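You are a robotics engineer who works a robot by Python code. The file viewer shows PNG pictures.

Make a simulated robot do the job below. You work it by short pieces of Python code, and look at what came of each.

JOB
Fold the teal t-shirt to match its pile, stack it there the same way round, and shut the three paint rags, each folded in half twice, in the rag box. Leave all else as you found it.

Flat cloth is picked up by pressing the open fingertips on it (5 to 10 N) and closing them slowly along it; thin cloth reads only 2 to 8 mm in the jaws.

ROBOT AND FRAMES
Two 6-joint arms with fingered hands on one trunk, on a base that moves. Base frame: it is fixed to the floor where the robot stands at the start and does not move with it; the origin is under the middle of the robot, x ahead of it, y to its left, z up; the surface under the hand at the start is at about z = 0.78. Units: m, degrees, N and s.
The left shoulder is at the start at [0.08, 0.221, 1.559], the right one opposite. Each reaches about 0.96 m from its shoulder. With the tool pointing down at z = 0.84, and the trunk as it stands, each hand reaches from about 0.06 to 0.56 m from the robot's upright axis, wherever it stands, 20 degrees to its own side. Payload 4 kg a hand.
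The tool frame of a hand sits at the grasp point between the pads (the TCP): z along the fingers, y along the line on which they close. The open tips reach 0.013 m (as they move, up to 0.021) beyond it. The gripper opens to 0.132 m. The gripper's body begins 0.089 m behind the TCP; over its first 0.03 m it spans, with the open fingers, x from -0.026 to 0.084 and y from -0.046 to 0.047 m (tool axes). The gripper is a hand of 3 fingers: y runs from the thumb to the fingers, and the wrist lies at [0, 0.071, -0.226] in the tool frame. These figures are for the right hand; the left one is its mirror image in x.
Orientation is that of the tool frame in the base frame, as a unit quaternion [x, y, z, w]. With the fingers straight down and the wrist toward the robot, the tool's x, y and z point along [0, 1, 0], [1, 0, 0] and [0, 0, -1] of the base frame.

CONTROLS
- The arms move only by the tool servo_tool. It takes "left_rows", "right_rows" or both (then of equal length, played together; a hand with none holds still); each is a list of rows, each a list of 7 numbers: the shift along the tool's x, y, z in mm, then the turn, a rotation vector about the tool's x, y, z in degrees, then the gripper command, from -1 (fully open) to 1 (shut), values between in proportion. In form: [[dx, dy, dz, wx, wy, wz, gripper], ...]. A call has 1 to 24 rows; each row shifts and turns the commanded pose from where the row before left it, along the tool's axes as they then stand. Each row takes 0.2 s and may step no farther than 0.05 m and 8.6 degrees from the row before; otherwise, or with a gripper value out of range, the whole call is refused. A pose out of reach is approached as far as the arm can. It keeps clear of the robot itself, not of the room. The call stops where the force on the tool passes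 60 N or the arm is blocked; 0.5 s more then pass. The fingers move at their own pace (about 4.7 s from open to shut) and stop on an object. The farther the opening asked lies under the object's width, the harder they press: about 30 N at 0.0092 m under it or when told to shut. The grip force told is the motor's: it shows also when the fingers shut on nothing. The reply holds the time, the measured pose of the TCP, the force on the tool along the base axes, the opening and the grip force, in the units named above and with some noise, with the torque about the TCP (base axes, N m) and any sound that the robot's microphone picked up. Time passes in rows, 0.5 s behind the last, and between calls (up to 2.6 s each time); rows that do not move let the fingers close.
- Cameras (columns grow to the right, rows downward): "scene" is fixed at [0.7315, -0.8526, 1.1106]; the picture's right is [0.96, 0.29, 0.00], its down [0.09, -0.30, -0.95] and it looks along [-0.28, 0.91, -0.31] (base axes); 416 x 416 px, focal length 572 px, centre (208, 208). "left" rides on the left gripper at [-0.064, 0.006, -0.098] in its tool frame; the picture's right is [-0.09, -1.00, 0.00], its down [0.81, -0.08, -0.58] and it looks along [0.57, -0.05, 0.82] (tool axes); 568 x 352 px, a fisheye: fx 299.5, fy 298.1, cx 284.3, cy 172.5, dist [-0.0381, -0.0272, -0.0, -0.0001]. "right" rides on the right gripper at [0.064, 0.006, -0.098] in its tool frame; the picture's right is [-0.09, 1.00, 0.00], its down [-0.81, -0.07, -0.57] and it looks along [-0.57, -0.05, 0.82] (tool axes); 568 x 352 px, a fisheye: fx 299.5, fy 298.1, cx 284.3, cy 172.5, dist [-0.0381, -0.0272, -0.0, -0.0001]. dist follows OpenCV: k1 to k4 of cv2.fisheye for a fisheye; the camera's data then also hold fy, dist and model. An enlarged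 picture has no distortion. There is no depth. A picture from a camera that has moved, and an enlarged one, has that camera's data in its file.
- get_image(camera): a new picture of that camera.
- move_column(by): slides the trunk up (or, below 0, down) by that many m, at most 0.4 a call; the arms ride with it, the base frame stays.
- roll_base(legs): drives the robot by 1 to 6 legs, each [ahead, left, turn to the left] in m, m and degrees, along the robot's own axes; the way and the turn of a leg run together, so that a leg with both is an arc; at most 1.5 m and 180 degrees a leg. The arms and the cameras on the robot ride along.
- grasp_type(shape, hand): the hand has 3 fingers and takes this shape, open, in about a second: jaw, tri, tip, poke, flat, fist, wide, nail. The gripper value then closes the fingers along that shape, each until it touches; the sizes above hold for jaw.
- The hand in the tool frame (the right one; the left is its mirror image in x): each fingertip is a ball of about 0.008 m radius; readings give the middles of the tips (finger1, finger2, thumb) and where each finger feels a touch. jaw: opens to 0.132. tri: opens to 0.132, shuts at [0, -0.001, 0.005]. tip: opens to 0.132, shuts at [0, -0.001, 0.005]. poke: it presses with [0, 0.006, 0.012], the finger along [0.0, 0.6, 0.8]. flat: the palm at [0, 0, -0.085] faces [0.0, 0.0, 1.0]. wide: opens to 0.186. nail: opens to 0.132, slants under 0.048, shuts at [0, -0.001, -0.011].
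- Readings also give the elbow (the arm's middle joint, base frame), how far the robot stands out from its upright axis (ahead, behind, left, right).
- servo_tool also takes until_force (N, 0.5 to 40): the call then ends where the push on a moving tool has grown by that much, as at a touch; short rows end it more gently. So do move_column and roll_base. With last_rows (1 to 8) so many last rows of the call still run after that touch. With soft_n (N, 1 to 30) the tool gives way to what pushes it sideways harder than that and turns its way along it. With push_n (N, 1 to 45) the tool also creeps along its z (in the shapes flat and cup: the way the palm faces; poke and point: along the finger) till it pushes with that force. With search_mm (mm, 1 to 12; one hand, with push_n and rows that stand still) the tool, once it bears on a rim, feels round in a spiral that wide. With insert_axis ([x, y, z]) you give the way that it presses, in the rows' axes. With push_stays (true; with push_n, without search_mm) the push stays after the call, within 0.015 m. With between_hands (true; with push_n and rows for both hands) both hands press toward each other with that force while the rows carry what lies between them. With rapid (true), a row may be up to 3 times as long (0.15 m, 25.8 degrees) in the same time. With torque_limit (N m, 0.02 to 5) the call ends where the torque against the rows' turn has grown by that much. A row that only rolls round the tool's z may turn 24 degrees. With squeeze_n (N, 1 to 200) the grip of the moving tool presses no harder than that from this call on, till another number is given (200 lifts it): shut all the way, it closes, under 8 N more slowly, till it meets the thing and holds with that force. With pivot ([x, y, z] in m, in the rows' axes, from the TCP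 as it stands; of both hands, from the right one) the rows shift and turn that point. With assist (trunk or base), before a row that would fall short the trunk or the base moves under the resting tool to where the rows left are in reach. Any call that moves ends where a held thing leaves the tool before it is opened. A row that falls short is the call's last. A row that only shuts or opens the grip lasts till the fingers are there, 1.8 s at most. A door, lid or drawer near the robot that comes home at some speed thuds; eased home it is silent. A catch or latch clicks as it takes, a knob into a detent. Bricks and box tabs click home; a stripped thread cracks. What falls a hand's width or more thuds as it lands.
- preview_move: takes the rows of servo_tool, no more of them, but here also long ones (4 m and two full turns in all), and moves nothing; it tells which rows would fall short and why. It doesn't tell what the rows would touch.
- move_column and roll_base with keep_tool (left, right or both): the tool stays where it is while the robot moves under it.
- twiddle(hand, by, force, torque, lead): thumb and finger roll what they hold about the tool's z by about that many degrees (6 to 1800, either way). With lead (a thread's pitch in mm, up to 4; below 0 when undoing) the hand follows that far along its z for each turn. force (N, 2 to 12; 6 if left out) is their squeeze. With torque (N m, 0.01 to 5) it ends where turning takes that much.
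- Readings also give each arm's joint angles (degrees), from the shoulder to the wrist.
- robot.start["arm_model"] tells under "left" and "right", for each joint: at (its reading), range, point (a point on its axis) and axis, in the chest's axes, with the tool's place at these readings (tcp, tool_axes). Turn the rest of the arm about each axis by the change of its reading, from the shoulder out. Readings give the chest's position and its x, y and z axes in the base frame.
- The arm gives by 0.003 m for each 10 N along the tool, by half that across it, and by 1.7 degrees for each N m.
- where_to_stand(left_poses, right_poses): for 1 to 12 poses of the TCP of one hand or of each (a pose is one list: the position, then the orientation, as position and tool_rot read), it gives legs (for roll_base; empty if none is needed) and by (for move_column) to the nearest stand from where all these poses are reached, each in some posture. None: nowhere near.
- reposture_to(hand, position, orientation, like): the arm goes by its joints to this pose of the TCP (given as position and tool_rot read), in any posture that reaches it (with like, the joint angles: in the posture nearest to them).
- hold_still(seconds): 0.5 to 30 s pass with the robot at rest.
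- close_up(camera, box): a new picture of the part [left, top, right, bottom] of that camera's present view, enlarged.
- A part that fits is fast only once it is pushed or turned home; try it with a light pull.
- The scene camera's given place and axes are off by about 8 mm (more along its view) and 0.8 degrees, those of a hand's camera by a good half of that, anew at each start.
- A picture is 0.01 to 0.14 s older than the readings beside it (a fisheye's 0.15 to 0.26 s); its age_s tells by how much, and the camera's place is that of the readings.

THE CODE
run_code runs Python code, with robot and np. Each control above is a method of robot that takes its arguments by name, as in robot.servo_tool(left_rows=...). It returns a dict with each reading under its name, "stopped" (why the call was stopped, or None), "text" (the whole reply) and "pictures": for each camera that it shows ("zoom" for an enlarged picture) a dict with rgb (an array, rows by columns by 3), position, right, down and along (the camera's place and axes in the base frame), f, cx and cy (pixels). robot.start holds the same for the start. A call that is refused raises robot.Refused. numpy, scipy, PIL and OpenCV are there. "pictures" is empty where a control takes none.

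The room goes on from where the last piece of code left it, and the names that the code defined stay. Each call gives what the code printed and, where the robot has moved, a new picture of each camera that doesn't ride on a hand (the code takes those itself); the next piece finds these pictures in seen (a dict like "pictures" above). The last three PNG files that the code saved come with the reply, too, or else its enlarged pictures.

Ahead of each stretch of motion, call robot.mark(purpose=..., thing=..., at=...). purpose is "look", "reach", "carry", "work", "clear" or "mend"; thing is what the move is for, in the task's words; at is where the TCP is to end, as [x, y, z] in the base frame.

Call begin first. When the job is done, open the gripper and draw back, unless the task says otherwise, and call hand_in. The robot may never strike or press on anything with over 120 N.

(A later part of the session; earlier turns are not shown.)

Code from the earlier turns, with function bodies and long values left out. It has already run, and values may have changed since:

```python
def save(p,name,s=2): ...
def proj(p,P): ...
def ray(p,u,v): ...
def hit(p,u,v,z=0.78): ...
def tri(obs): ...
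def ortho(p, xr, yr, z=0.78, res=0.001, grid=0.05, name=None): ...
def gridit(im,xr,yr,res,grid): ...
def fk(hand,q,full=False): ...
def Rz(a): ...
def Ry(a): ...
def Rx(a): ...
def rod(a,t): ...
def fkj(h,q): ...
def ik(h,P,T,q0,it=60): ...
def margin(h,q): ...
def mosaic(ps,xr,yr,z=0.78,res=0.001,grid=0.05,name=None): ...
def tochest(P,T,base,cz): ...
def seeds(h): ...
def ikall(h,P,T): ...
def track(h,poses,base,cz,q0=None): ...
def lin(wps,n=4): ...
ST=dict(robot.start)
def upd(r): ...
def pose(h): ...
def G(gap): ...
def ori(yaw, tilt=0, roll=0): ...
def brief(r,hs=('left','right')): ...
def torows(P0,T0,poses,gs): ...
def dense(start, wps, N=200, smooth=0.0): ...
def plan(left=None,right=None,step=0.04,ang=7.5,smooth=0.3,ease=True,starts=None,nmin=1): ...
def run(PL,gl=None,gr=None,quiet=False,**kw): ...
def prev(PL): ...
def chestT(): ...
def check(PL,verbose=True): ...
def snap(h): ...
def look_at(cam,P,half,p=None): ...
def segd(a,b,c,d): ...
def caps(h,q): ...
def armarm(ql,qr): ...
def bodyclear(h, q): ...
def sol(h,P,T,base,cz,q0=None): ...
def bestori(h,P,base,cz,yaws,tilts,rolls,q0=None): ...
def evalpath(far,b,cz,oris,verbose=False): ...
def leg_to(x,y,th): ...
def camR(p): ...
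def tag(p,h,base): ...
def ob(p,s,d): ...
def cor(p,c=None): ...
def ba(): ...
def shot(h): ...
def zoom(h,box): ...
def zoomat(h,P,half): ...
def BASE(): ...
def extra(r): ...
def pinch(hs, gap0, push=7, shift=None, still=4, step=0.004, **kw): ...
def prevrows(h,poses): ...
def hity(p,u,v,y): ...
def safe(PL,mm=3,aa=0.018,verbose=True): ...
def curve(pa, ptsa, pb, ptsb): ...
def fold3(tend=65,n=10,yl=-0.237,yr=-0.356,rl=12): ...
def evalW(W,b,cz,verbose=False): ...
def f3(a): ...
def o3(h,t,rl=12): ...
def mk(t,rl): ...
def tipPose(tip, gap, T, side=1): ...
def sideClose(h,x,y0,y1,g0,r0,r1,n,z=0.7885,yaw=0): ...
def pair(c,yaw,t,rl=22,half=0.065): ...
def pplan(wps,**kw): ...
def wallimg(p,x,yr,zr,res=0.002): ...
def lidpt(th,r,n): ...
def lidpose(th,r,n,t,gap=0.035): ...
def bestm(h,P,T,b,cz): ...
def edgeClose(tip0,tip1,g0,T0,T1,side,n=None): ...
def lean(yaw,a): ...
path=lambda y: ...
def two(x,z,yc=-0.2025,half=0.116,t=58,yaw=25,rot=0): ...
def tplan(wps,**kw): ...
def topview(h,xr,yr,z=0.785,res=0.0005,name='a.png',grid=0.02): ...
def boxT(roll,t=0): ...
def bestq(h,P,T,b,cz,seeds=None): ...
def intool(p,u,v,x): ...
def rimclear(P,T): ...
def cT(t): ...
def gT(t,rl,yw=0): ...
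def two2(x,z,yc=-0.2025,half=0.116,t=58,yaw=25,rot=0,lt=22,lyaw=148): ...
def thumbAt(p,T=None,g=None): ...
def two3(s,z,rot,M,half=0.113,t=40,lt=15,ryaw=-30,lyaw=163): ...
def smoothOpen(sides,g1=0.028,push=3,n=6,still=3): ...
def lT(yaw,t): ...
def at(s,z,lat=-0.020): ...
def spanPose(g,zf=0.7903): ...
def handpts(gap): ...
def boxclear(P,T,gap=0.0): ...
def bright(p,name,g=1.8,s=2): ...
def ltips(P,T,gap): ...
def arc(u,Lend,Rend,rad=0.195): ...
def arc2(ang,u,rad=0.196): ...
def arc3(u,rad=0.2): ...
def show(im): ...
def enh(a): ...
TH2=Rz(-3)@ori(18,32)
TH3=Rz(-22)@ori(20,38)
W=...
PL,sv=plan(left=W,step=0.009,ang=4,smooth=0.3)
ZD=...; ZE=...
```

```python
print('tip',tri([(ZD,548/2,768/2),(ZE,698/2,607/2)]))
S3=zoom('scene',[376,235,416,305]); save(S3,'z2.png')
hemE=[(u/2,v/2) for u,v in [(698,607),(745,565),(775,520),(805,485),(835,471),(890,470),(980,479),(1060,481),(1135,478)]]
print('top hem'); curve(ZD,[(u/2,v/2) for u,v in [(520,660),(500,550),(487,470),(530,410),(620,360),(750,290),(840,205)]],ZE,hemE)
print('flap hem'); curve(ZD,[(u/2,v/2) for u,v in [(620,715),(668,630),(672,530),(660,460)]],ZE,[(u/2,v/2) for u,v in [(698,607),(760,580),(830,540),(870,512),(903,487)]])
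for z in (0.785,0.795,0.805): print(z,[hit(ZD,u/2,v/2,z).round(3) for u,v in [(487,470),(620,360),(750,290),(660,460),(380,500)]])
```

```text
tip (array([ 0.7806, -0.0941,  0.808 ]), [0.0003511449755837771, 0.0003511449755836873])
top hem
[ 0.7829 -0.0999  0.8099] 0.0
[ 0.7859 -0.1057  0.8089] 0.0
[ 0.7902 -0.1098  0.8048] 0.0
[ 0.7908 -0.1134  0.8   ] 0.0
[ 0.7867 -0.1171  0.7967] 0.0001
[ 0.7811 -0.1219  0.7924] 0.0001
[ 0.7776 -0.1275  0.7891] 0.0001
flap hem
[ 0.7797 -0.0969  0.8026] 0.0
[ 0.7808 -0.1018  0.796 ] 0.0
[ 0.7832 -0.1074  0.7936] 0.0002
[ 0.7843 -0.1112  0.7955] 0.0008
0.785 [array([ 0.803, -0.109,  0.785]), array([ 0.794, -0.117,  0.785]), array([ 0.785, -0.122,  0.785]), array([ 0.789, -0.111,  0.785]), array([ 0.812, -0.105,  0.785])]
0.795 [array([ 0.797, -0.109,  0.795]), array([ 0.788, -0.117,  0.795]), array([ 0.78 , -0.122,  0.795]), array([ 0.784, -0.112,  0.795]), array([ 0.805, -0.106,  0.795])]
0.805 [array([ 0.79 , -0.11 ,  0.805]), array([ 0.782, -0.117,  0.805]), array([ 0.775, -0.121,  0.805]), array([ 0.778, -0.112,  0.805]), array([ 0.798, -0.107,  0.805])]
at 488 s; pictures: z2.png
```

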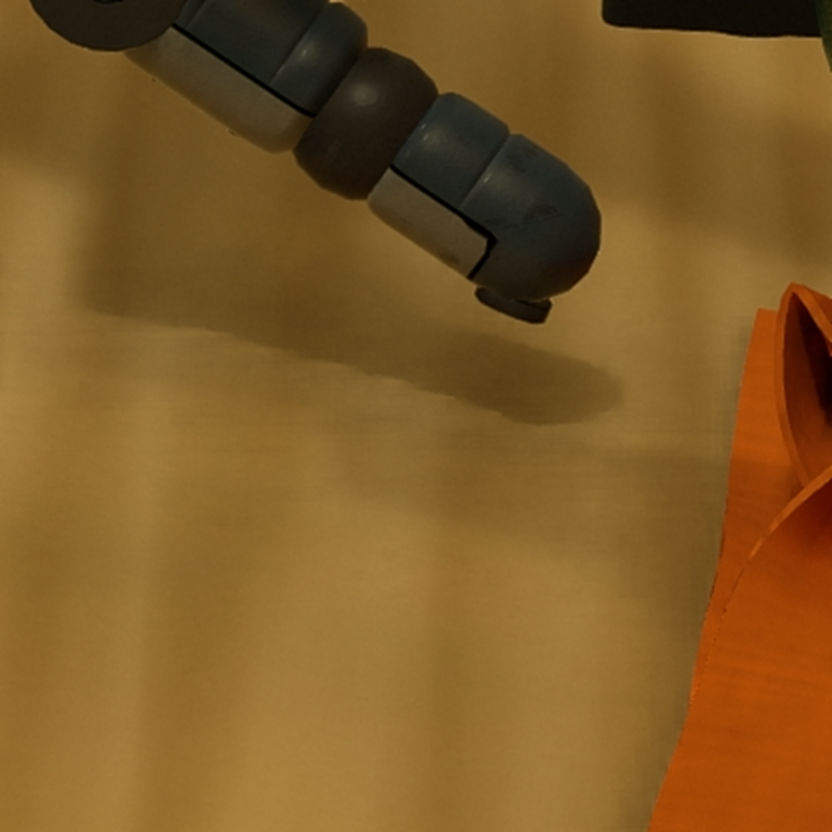

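```python
PR_,TR_=pose('right'); TA_=ori(-93,2,0)
PLr,sv=plan(right=[(PR_+[0,-0.004,0.010],TR_),(np.array([0.803,-0.280,0.806]),TA_),(np.array([0.803,-0.282,0.799]),TA_)],step=0.006,ang=4,smooth=0.3)
TS=ori(4,12,-5); gS=0.036
Wl=[tipPose([0.808,-0.094,0.826],gS,ori(2,20,-5),1),tipPose([0.812,-0.101,0.803],gS,TS,1)]
PLl,svl=plan(left=Wl,step=0.008,ang=4,smooth=0.3)
print(ltips(*Wl[-1],gS).round(4))
if safe(PLr):
    robot.mark(purpose='mend',thing='orange paint rag',at=[0.803,-0.282,0.795])
    run(PLr,gr=[G(0.04) if s<1 else G(0.028) for s in sv])
    r=upd(robot.servo_tool(right_rows=[[0,0,0,0,0,0,G(0.028)]]*6,push_n=12,push_stays=True)); brief(r,['right']); extra(r)
    if safe(PLl):
        robot.mark(purpose='mend',thing='orange paint rag',at=[float(v) for v in Wl[-1][0]])
        r=run(PLl,gl=G(gS)); brief(r,['right'])
        pl=shot('left'); save(pl,'l0.png')
        ZE=zoomat('right',[0.79,-0.10,0.80],40); bright(ZE,'z2.png',g=1.3)
```

```text
[[ 0.8114 -0.0892  0.8008]
 [ 0.813  -0.113   0.8032]
 [ 0.7613 -0.1056  0.7926]]
right rows 7 min margin 37 bad [] end q [ -9.  25.   0.  53.  41. -72.  91.]
arm-arm min 0.111 at 0
t=489.5 stopped=None
  right p=[0.8029, -0.2819, 0.7989] F=[0.2, -0.3, 0.5] gap=0.0276 gf=0.2 q=[-9.6, 24.7, 0.0, 54.8, 40.6, -72.4, 91.3]
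t=491.4 stopped=None
  right p=[0.8044, -0.2817, 0.7958] F=[-2.9, -1.2, 12.4] gap=0.0268 gf=0.0 q=[-9.6, 25.6, 0.0, 52.7, 40.7, -71.5, 90.6]
  >> ['stops so far: 1']
left rows 9 min margin 9 bad [] end q [  -9.   28.    0.   50.   11. -105.   12.]
arm-arm min 0.076 at 8
t=493.8 stopped=None
  left p=[0.7855, -0.1027, 0.802] F=[0.3, 0.1, 0.7] gap=0.0343 gf=0.2 q=[-8.6, 27.3, 0.0, 52.5, 11.4, -106.3, 11.5]
t=493.8 stopped=None
  right p=[0.8045, -0.2814, 0.7958] F=[-2.2, -0.5, 11.8] gap=0.0276 gf=0.0 q=[-9.7, 25.5, 0.0, 52.9, 40.8, -71.5, 90.7]
at 494 s; pictures: scene, l0.png, z2.png
```

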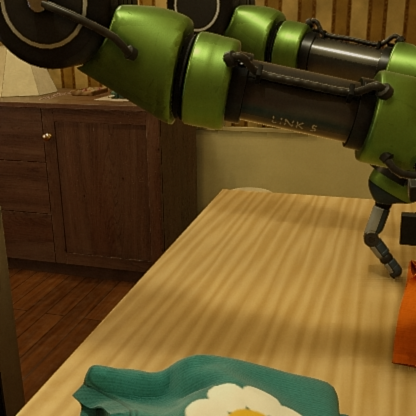

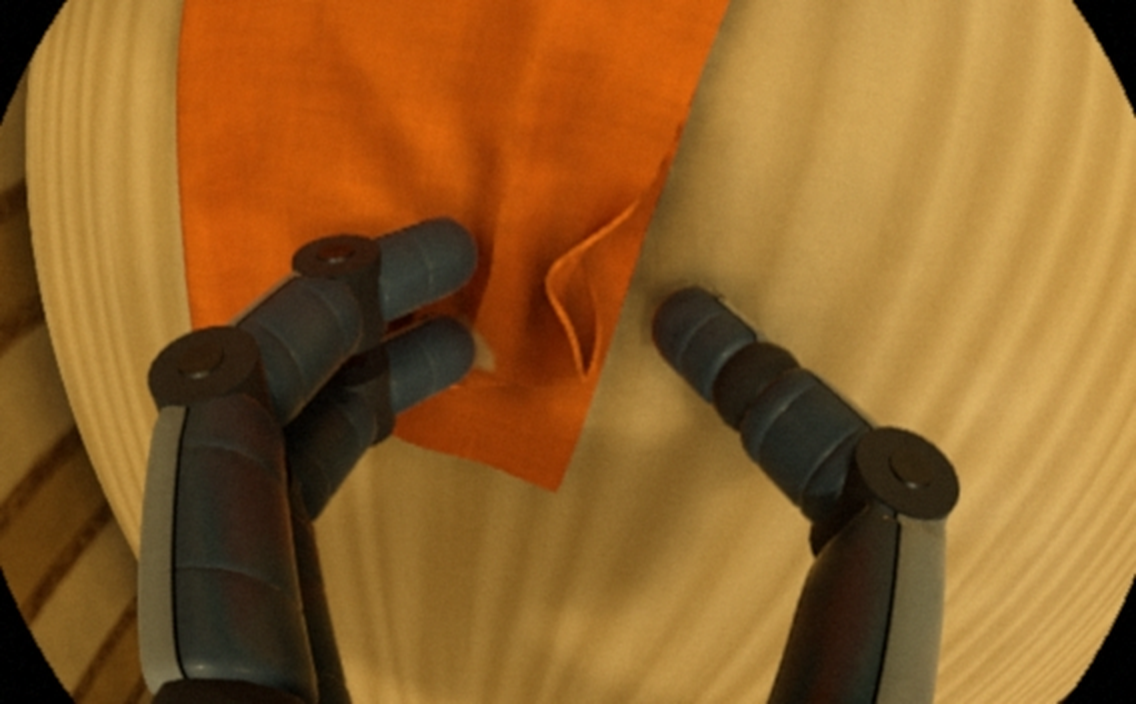

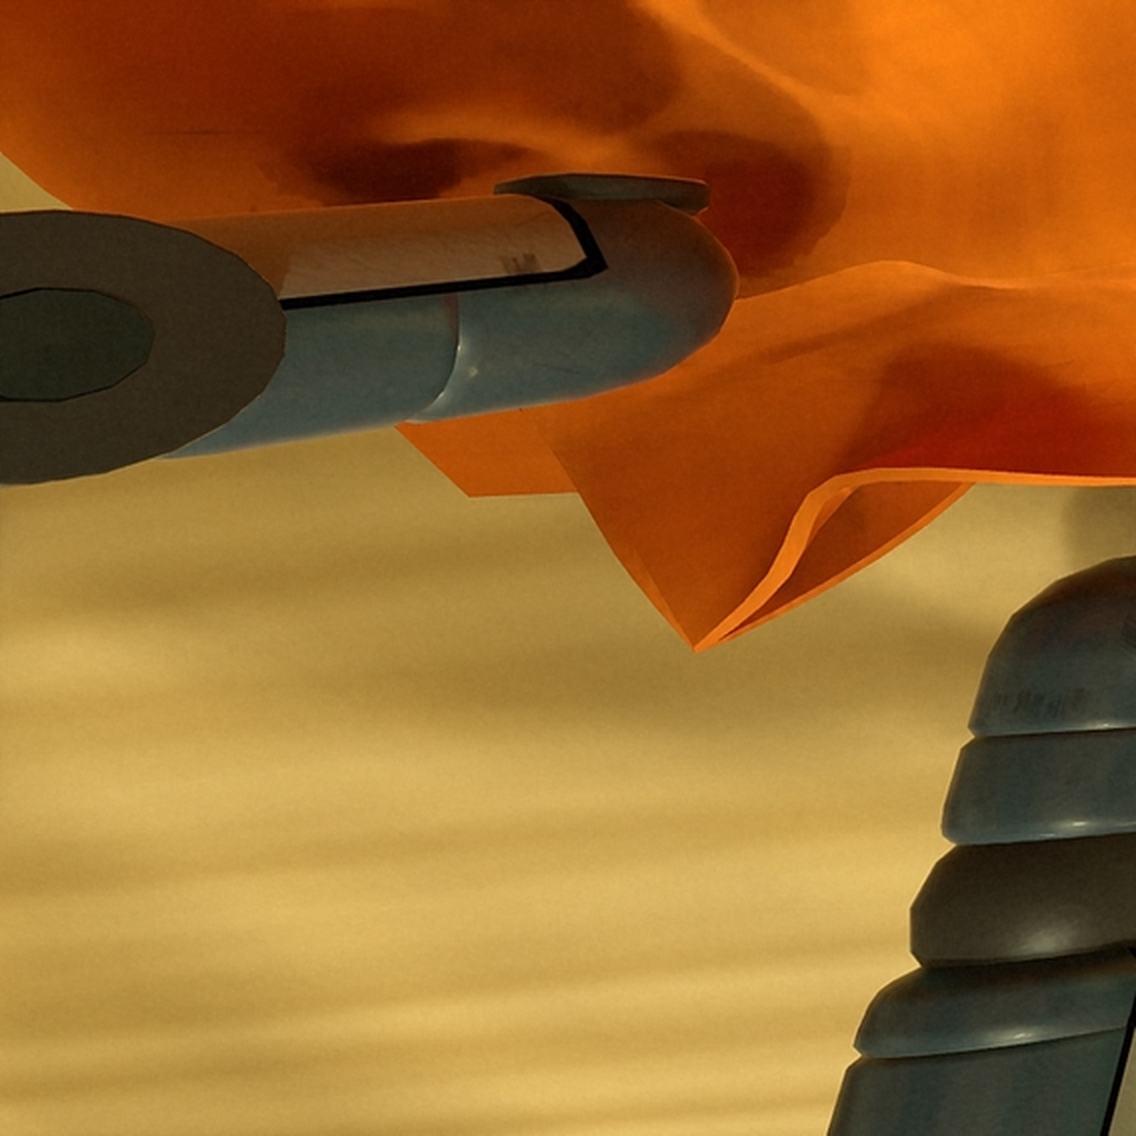

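```python
P0_,T0_=pose('left'); tp=ltips(P0_,T0_,gS); f0=tp[:2].mean(0)
TS2=ori(0,12,-3)
ps,gs=edgeClose(f0,np.array([0.809,-0.096,0.7995]),gS,T0_,TS2,1,n=9)
ps=[(P+np.array([0,0.004*min(1,k/3)*(1-k/9),0]),T) for k,(P,T) in enumerate(ps)]
print([ltips(P,T,max(0,gS*(1-k/9)))[2].round(3) for k,(P,T) in enumerate(ps)])
PL={'left':ps[1:]+[ps[-1]]*4}
robot.mark(purpose='mend',thing='orange paint rag',at=[float(v) for v in ps[-1][0]])
r=run(PL,gl=gs[1:]+[1.0]*4,squeeze_n=2); brief(r,['right']); print(ST['left_fingertips'])
pl=shot('left'); save(pl,'l0.png')
ZD=zoom('left',[215,90,365,225]); bright(ZD,'z1.png',g=1.2)
ZE=zoomat('right',[0.80,-0.10,0.80],40); bright(ZE,'z2.png',g=1.3)
```

```text
[array([ 0.761, -0.105,  0.792]), array([ 0.765, -0.103,  0.792]), array([ 0.768, -0.101,  0.793]), array([ 0.772, -0.099,  0.793]), array([ 0.775, -0.098,  0.794]), array([ 0.778, -0.098,  0.794]), array([ 0.782, -0.097,  0.795]), array([ 0.785, -0.097,  0.795]), array([ 0.789, -0.097,  0.795]), array([ 0.792, -0.096,  0.796])]
t=497.1 stopped=None
  left p=[0.7998, -0.0961, 0.8013] F=[-0.1, 0.0, -0.1] gap=0.009 gf=2.0 q=[-9.0, 31.0, 0.0, 46.5, 7.2, -104.6, 8.6]
t=497.1 stopped=None
  right p=[0.8046, -0.2811, 0.7958] F=[-2.2, 0.5, 11.5] gap=0.0286 gf=0.0 q=[-9.7, 25.5, 0.0, 52.9, 40.7, -71.5, 90.8]
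[[-0.0116, 0.0112, 0.005], [0.0118, 0.0123, 0.0046], [-0.0001, -0.0131, 0.0037]]
at 497 s; pictures: scene, l0.png, z1.png, z2.png
```

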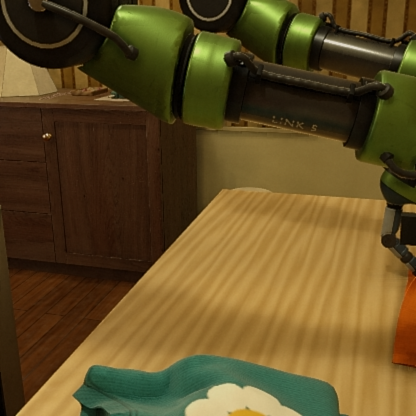

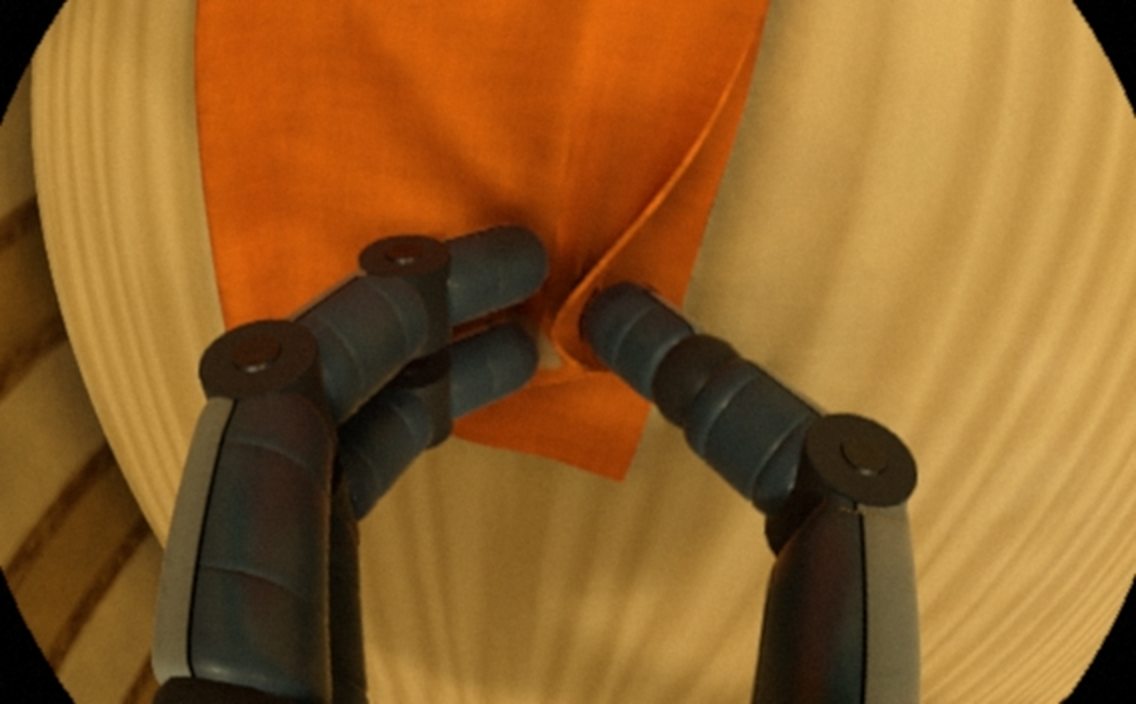

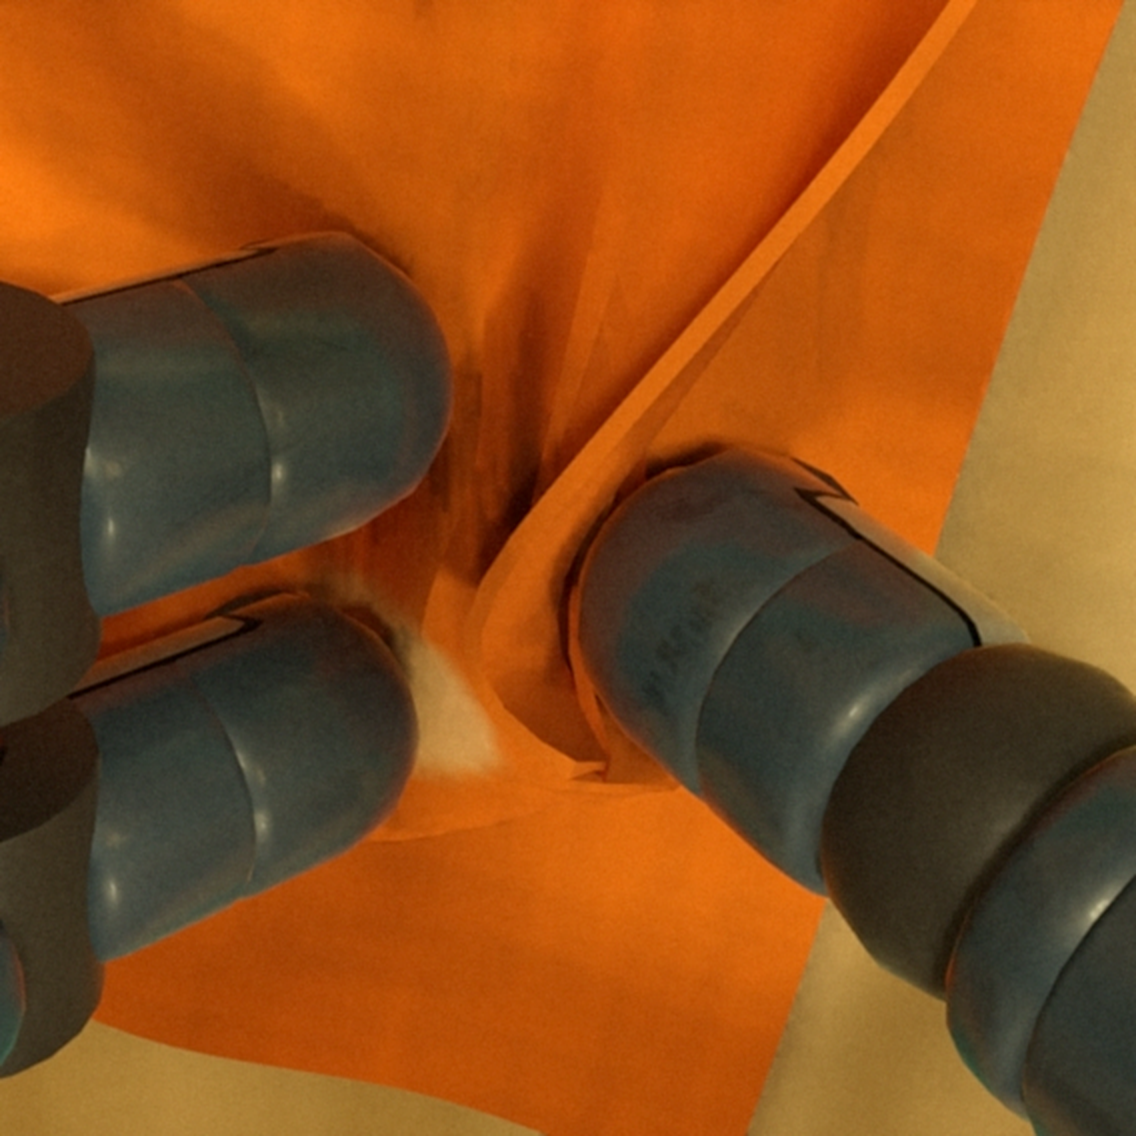

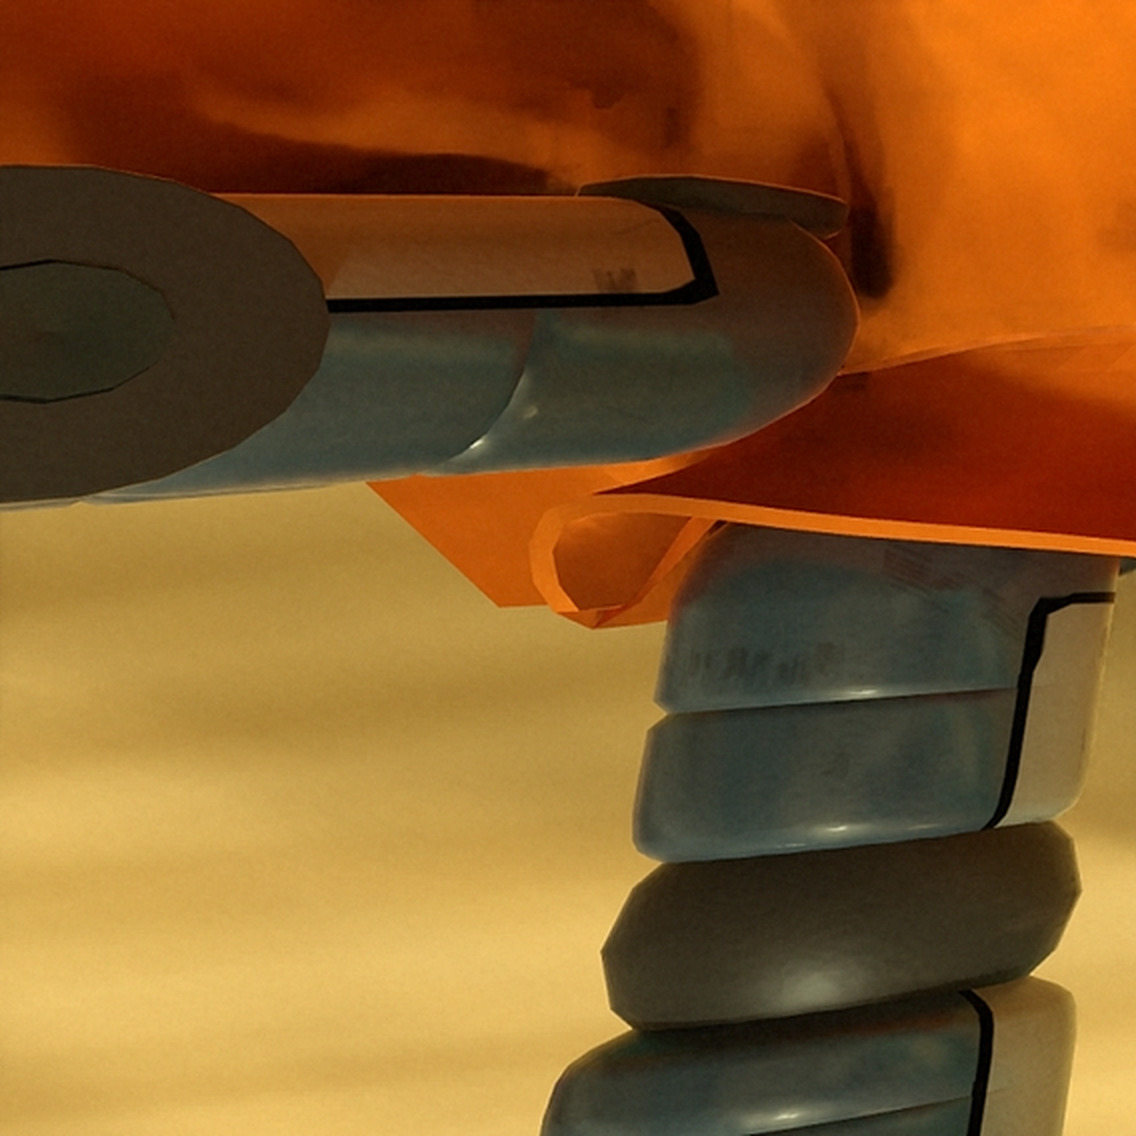

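```python
r=upd(robot.servo_tool(left_rows=[[0,0,0,0,0,0,1.0]]*4,squeeze_n=3)); brief(r,['left','right']); print(ST['left_fingertips'],ST.get('left_touch'))
ZD=zoom('left',[215,90,365,225]); bright(ZD,'z1.png',g=1.2)
ZE=zoomat('right',[0.80,-0.10,0.80],40); bright(ZE,'z2.png',g=1.3)
```

```text
t=498.2 stopped=None
  left p=[0.7998, -0.096, 0.8012] F=[0.2, 0.0, -0.1] gap=0.0065 gf=3.1 q=[-9.0, 30.9, 0.0, 46.5, 7.2, -104.6, 8.6]
  right p=[0.8046, -0.2811, 0.7958] F=[-2.2, 0.9, 11.9] gap=0.0286 gf=0.1 q=[-9.7, 25.5, 0.0, 52.9, 40.7, -71.5, 90.8]
[[-0.013, 0.0089, 0.004], [0.0116, 0.0093, 0.0043], [-0.0002, -0.0099, 0.0029]] [None, None, [0.0047, -0.0109, 0.0131]]
at 498 s; pictures: scene, z1.png, z2.png
```

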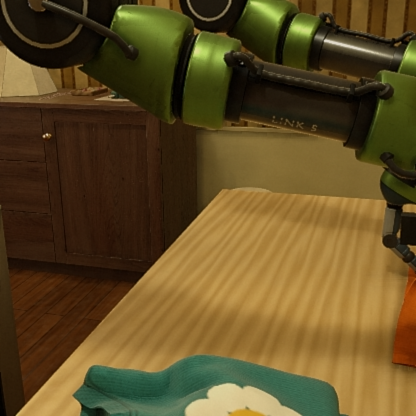

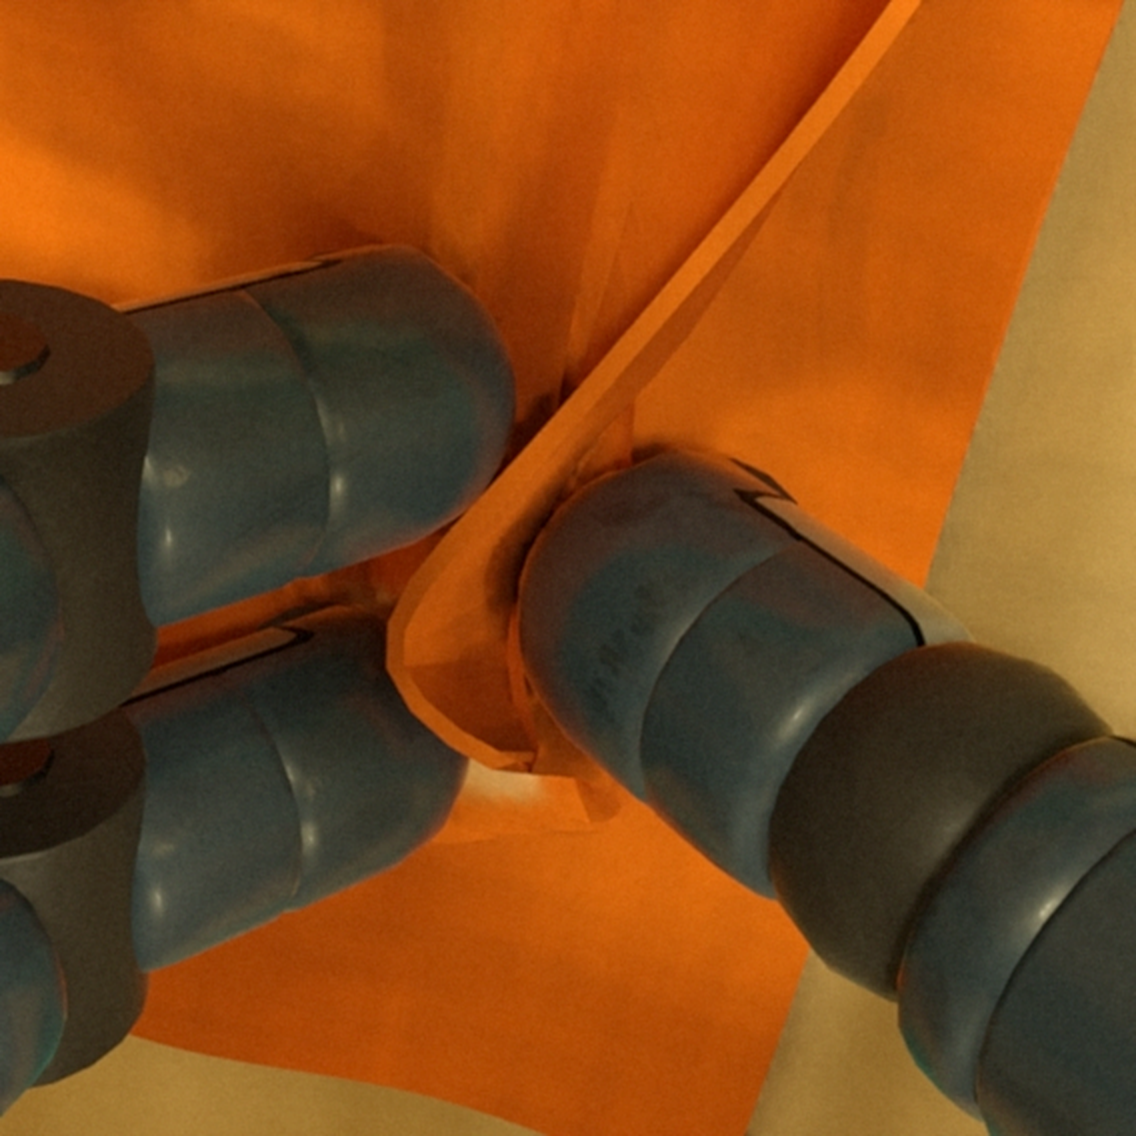

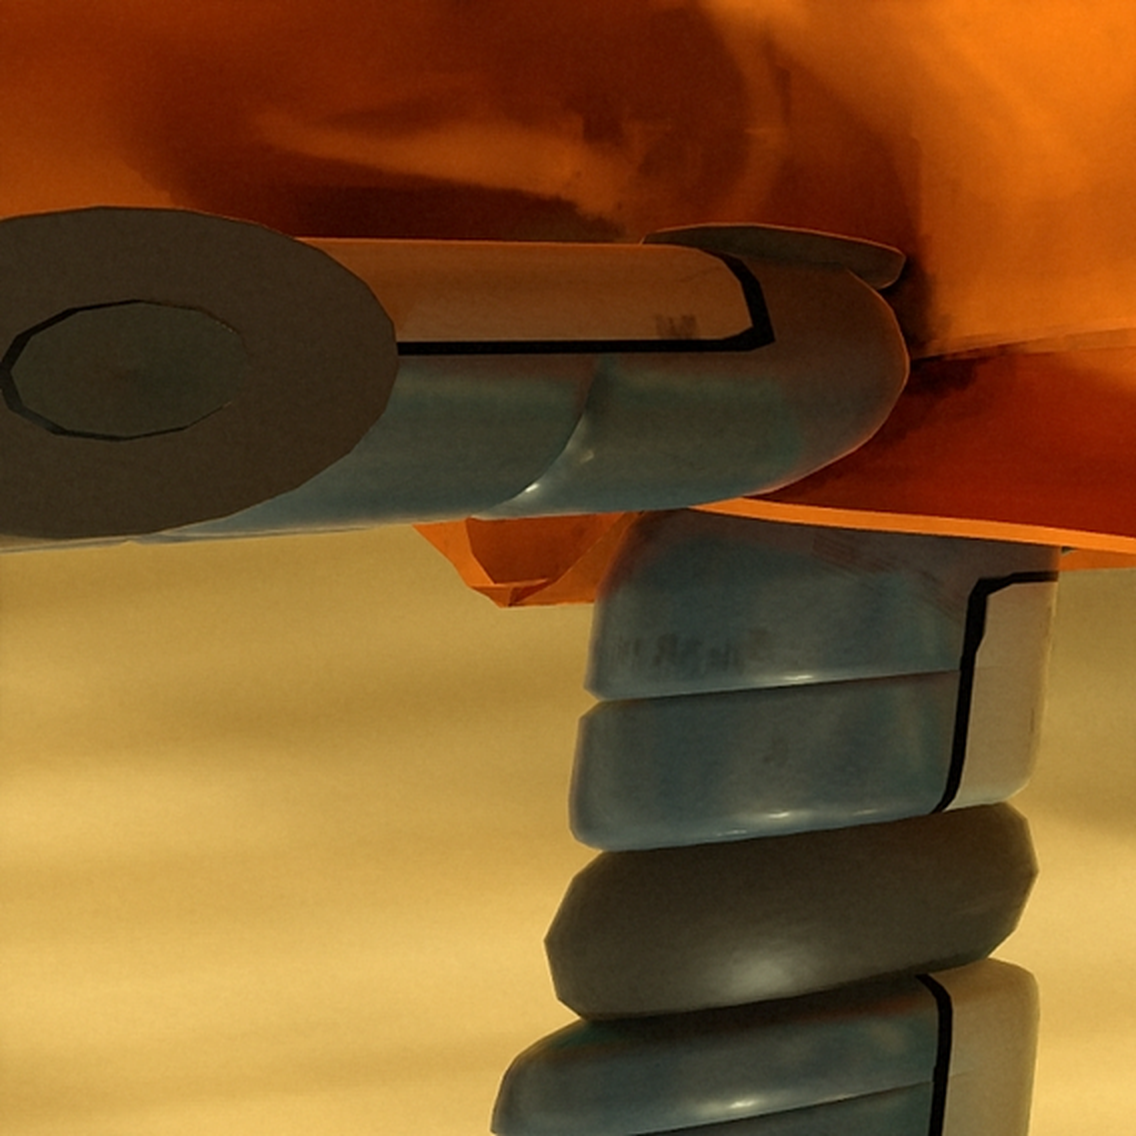

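```python
P0_,T0_=pose('left')
PL={'left':[(P0_+np.array([-0.004,0.020,0.004])*k/6,T0_) for k in range(1,7)]}
robot.mark(purpose='mend',thing='orange paint rag',at=[float(v) for v in PL['left'][-1][0]])
r=run(PL,gl=1.0,squeeze_n=4,until_force=10); brief(r,['right']); extra(r); print(ST['left_fingertips'])
pl=shot('left'); save(pl,'l0.png')
ZD=zoom('left',[215,60,385,225]); bright(ZD,'z1.png',g=1.2)
ZE=zoomat('right',[0.80,-0.09,0.80],40); bright(ZE,'z2.png',g=1.3)
```

```text
t=500.1 stopped=None
  left p=[0.7958, -0.0774, 0.8057] F=[0.5, -3.1, -0.2] gap=0.0008 gf=3.7 q=[-7.1, 29.0, 0.0, 50.6, 6.5, -106.9, 6.9]
t=500.1 stopped=None
  right p=[0.8049, -0.2808, 0.7961] F=[-1.6, 1.7, 11.9] gap=0.0268 gf=0.1 q=[-9.7, 25.5, 0.0, 52.9, 40.8, -71.5, 90.7]
  >> ['stops so far: 1']
[[-0.0123, 0.0058, 0.0038], [0.0117, 0.006, 0.0049], [-0.0002, -0.0071, 0.0032]]
at 500 s; pictures: scene, l0.png, z1.png, z2.png
```

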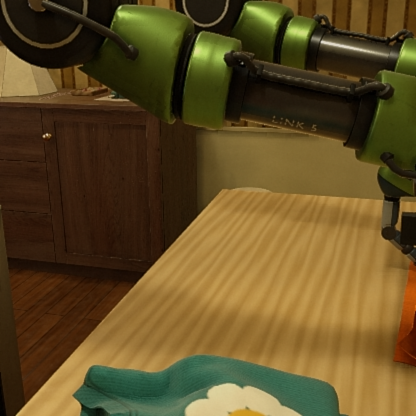

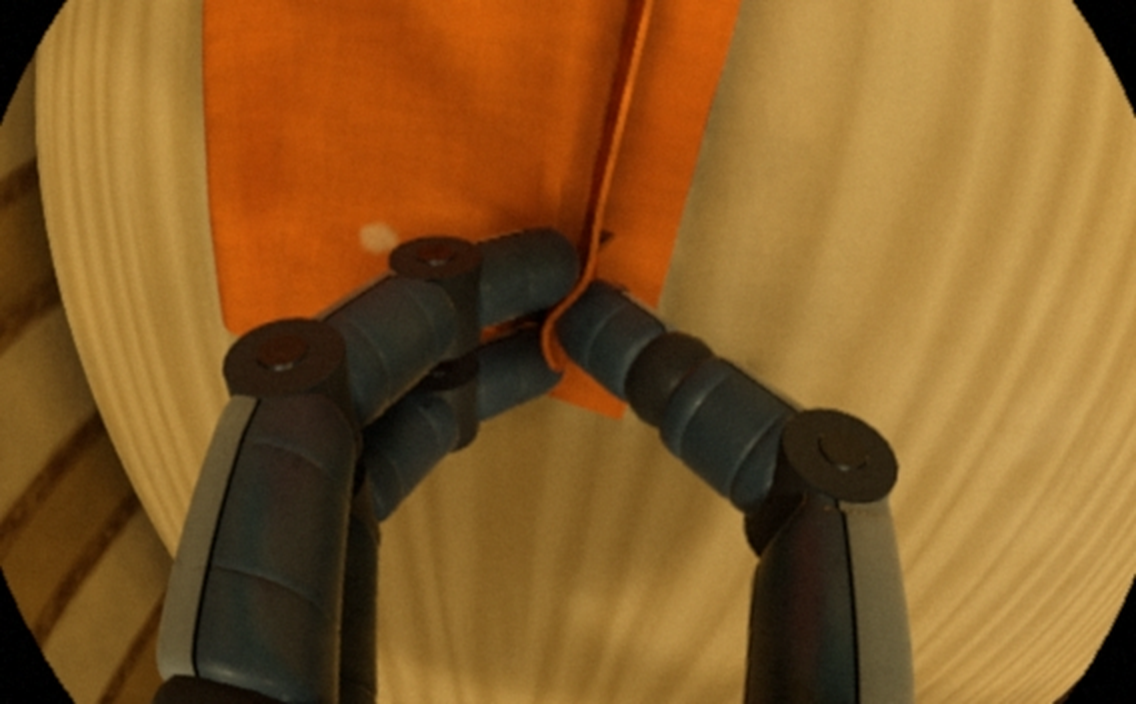

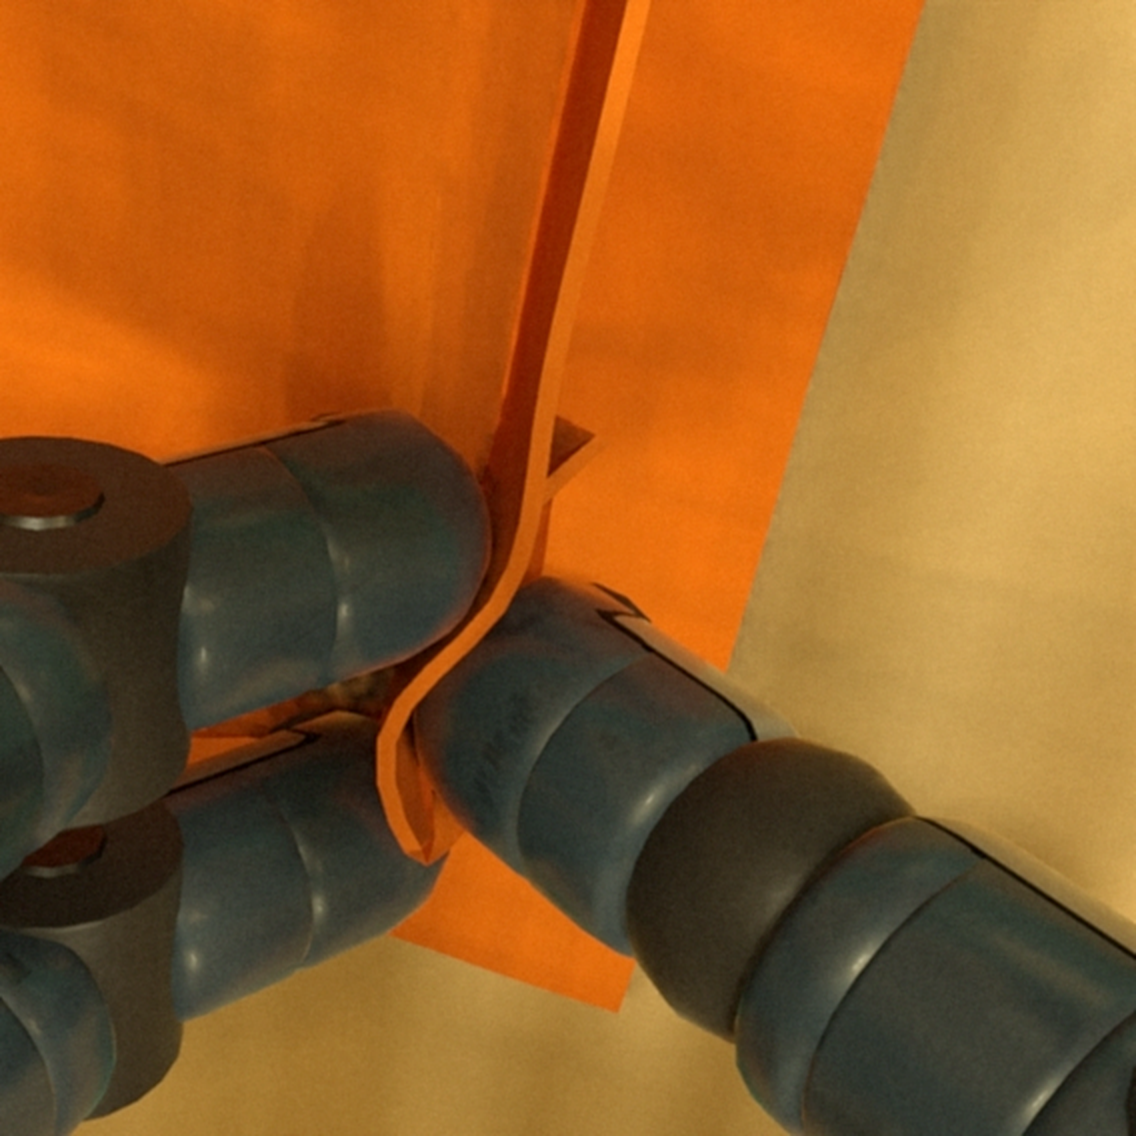

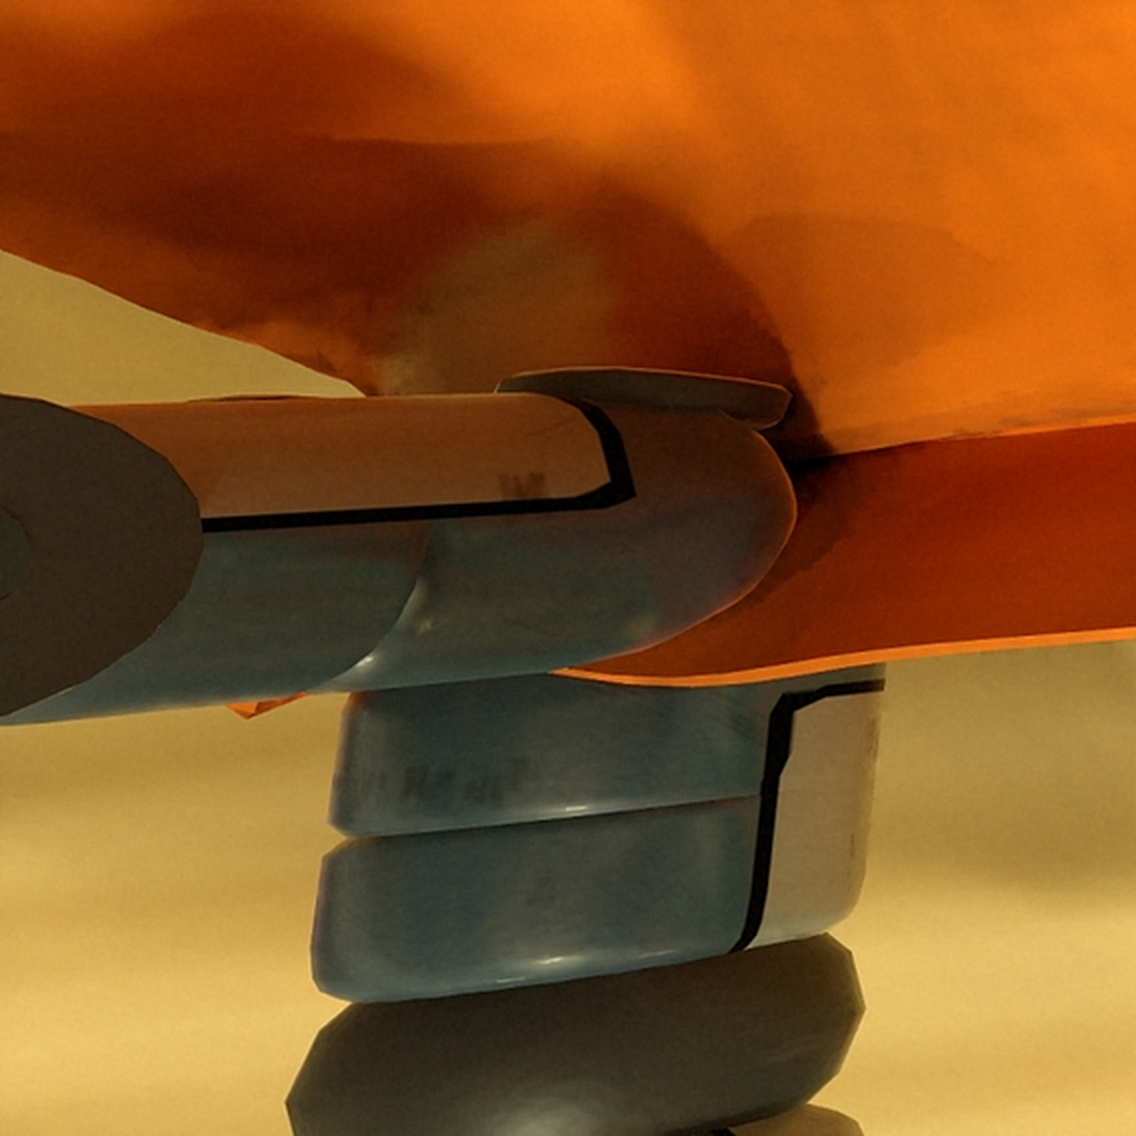

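```python
P0_,T0_=pose('left')
PL={'left':[(P0_+np.array([-0.003,0.020,0.001])*k/6,T0_) for k in range(1,7)]}
robot.mark(purpose='mend',thing='orange paint rag',at=[float(v) for v in PL['left'][-1][0]])
r=run(PL,gl=1.0,squeeze_n=3,until_force=6); brief(r,['right']); extra(r); print(ST['left_fingertips'])
pl=shot('left'); save(pl,'l0.png')
ZD=zoom('left',[215,60,385,225]); bright(ZD,'z1.png',g=1.2)
pr=shot('right'); save(pr,'r0.png')
```

```text
t=502.0 stopped=stopped in row 6 (left hand): the held thing left the tool; the commanded pose is now the measured one
  left p=[0.7924, -0.0557, 0.8068] F=[0.4, -0.4, 0.1] gap=0.0 gf=3.4 q=[-4.9, 27.6, 0.0, 53.1, 5.4, -108.2, 4.8]
t=502.0 stopped=stopped in row 6 (left hand): the held thing left the tool; the commanded pose is now the measured one
  right p=[0.805, -0.2808, 0.7957] F=[-1.2, 1.2, 11.3] gap=0.0291 gf=0.1 q=[-9.7, 25.5, 0.0, 52.8, 40.7, -71.4, 90.8]
  >> ['stops so far: 1', 'stopped in row 6 (left hand): the held thing left the tool; the commanded pose is now the measured one']
[[-0.0122, 0.0054, 0.0046], [0.0117, 0.0067, 0.0037], [-0.0002, -0.0071, 0.0032]]
at 502 s; pictures: scene, l0.png, z1.png, r0.png
```

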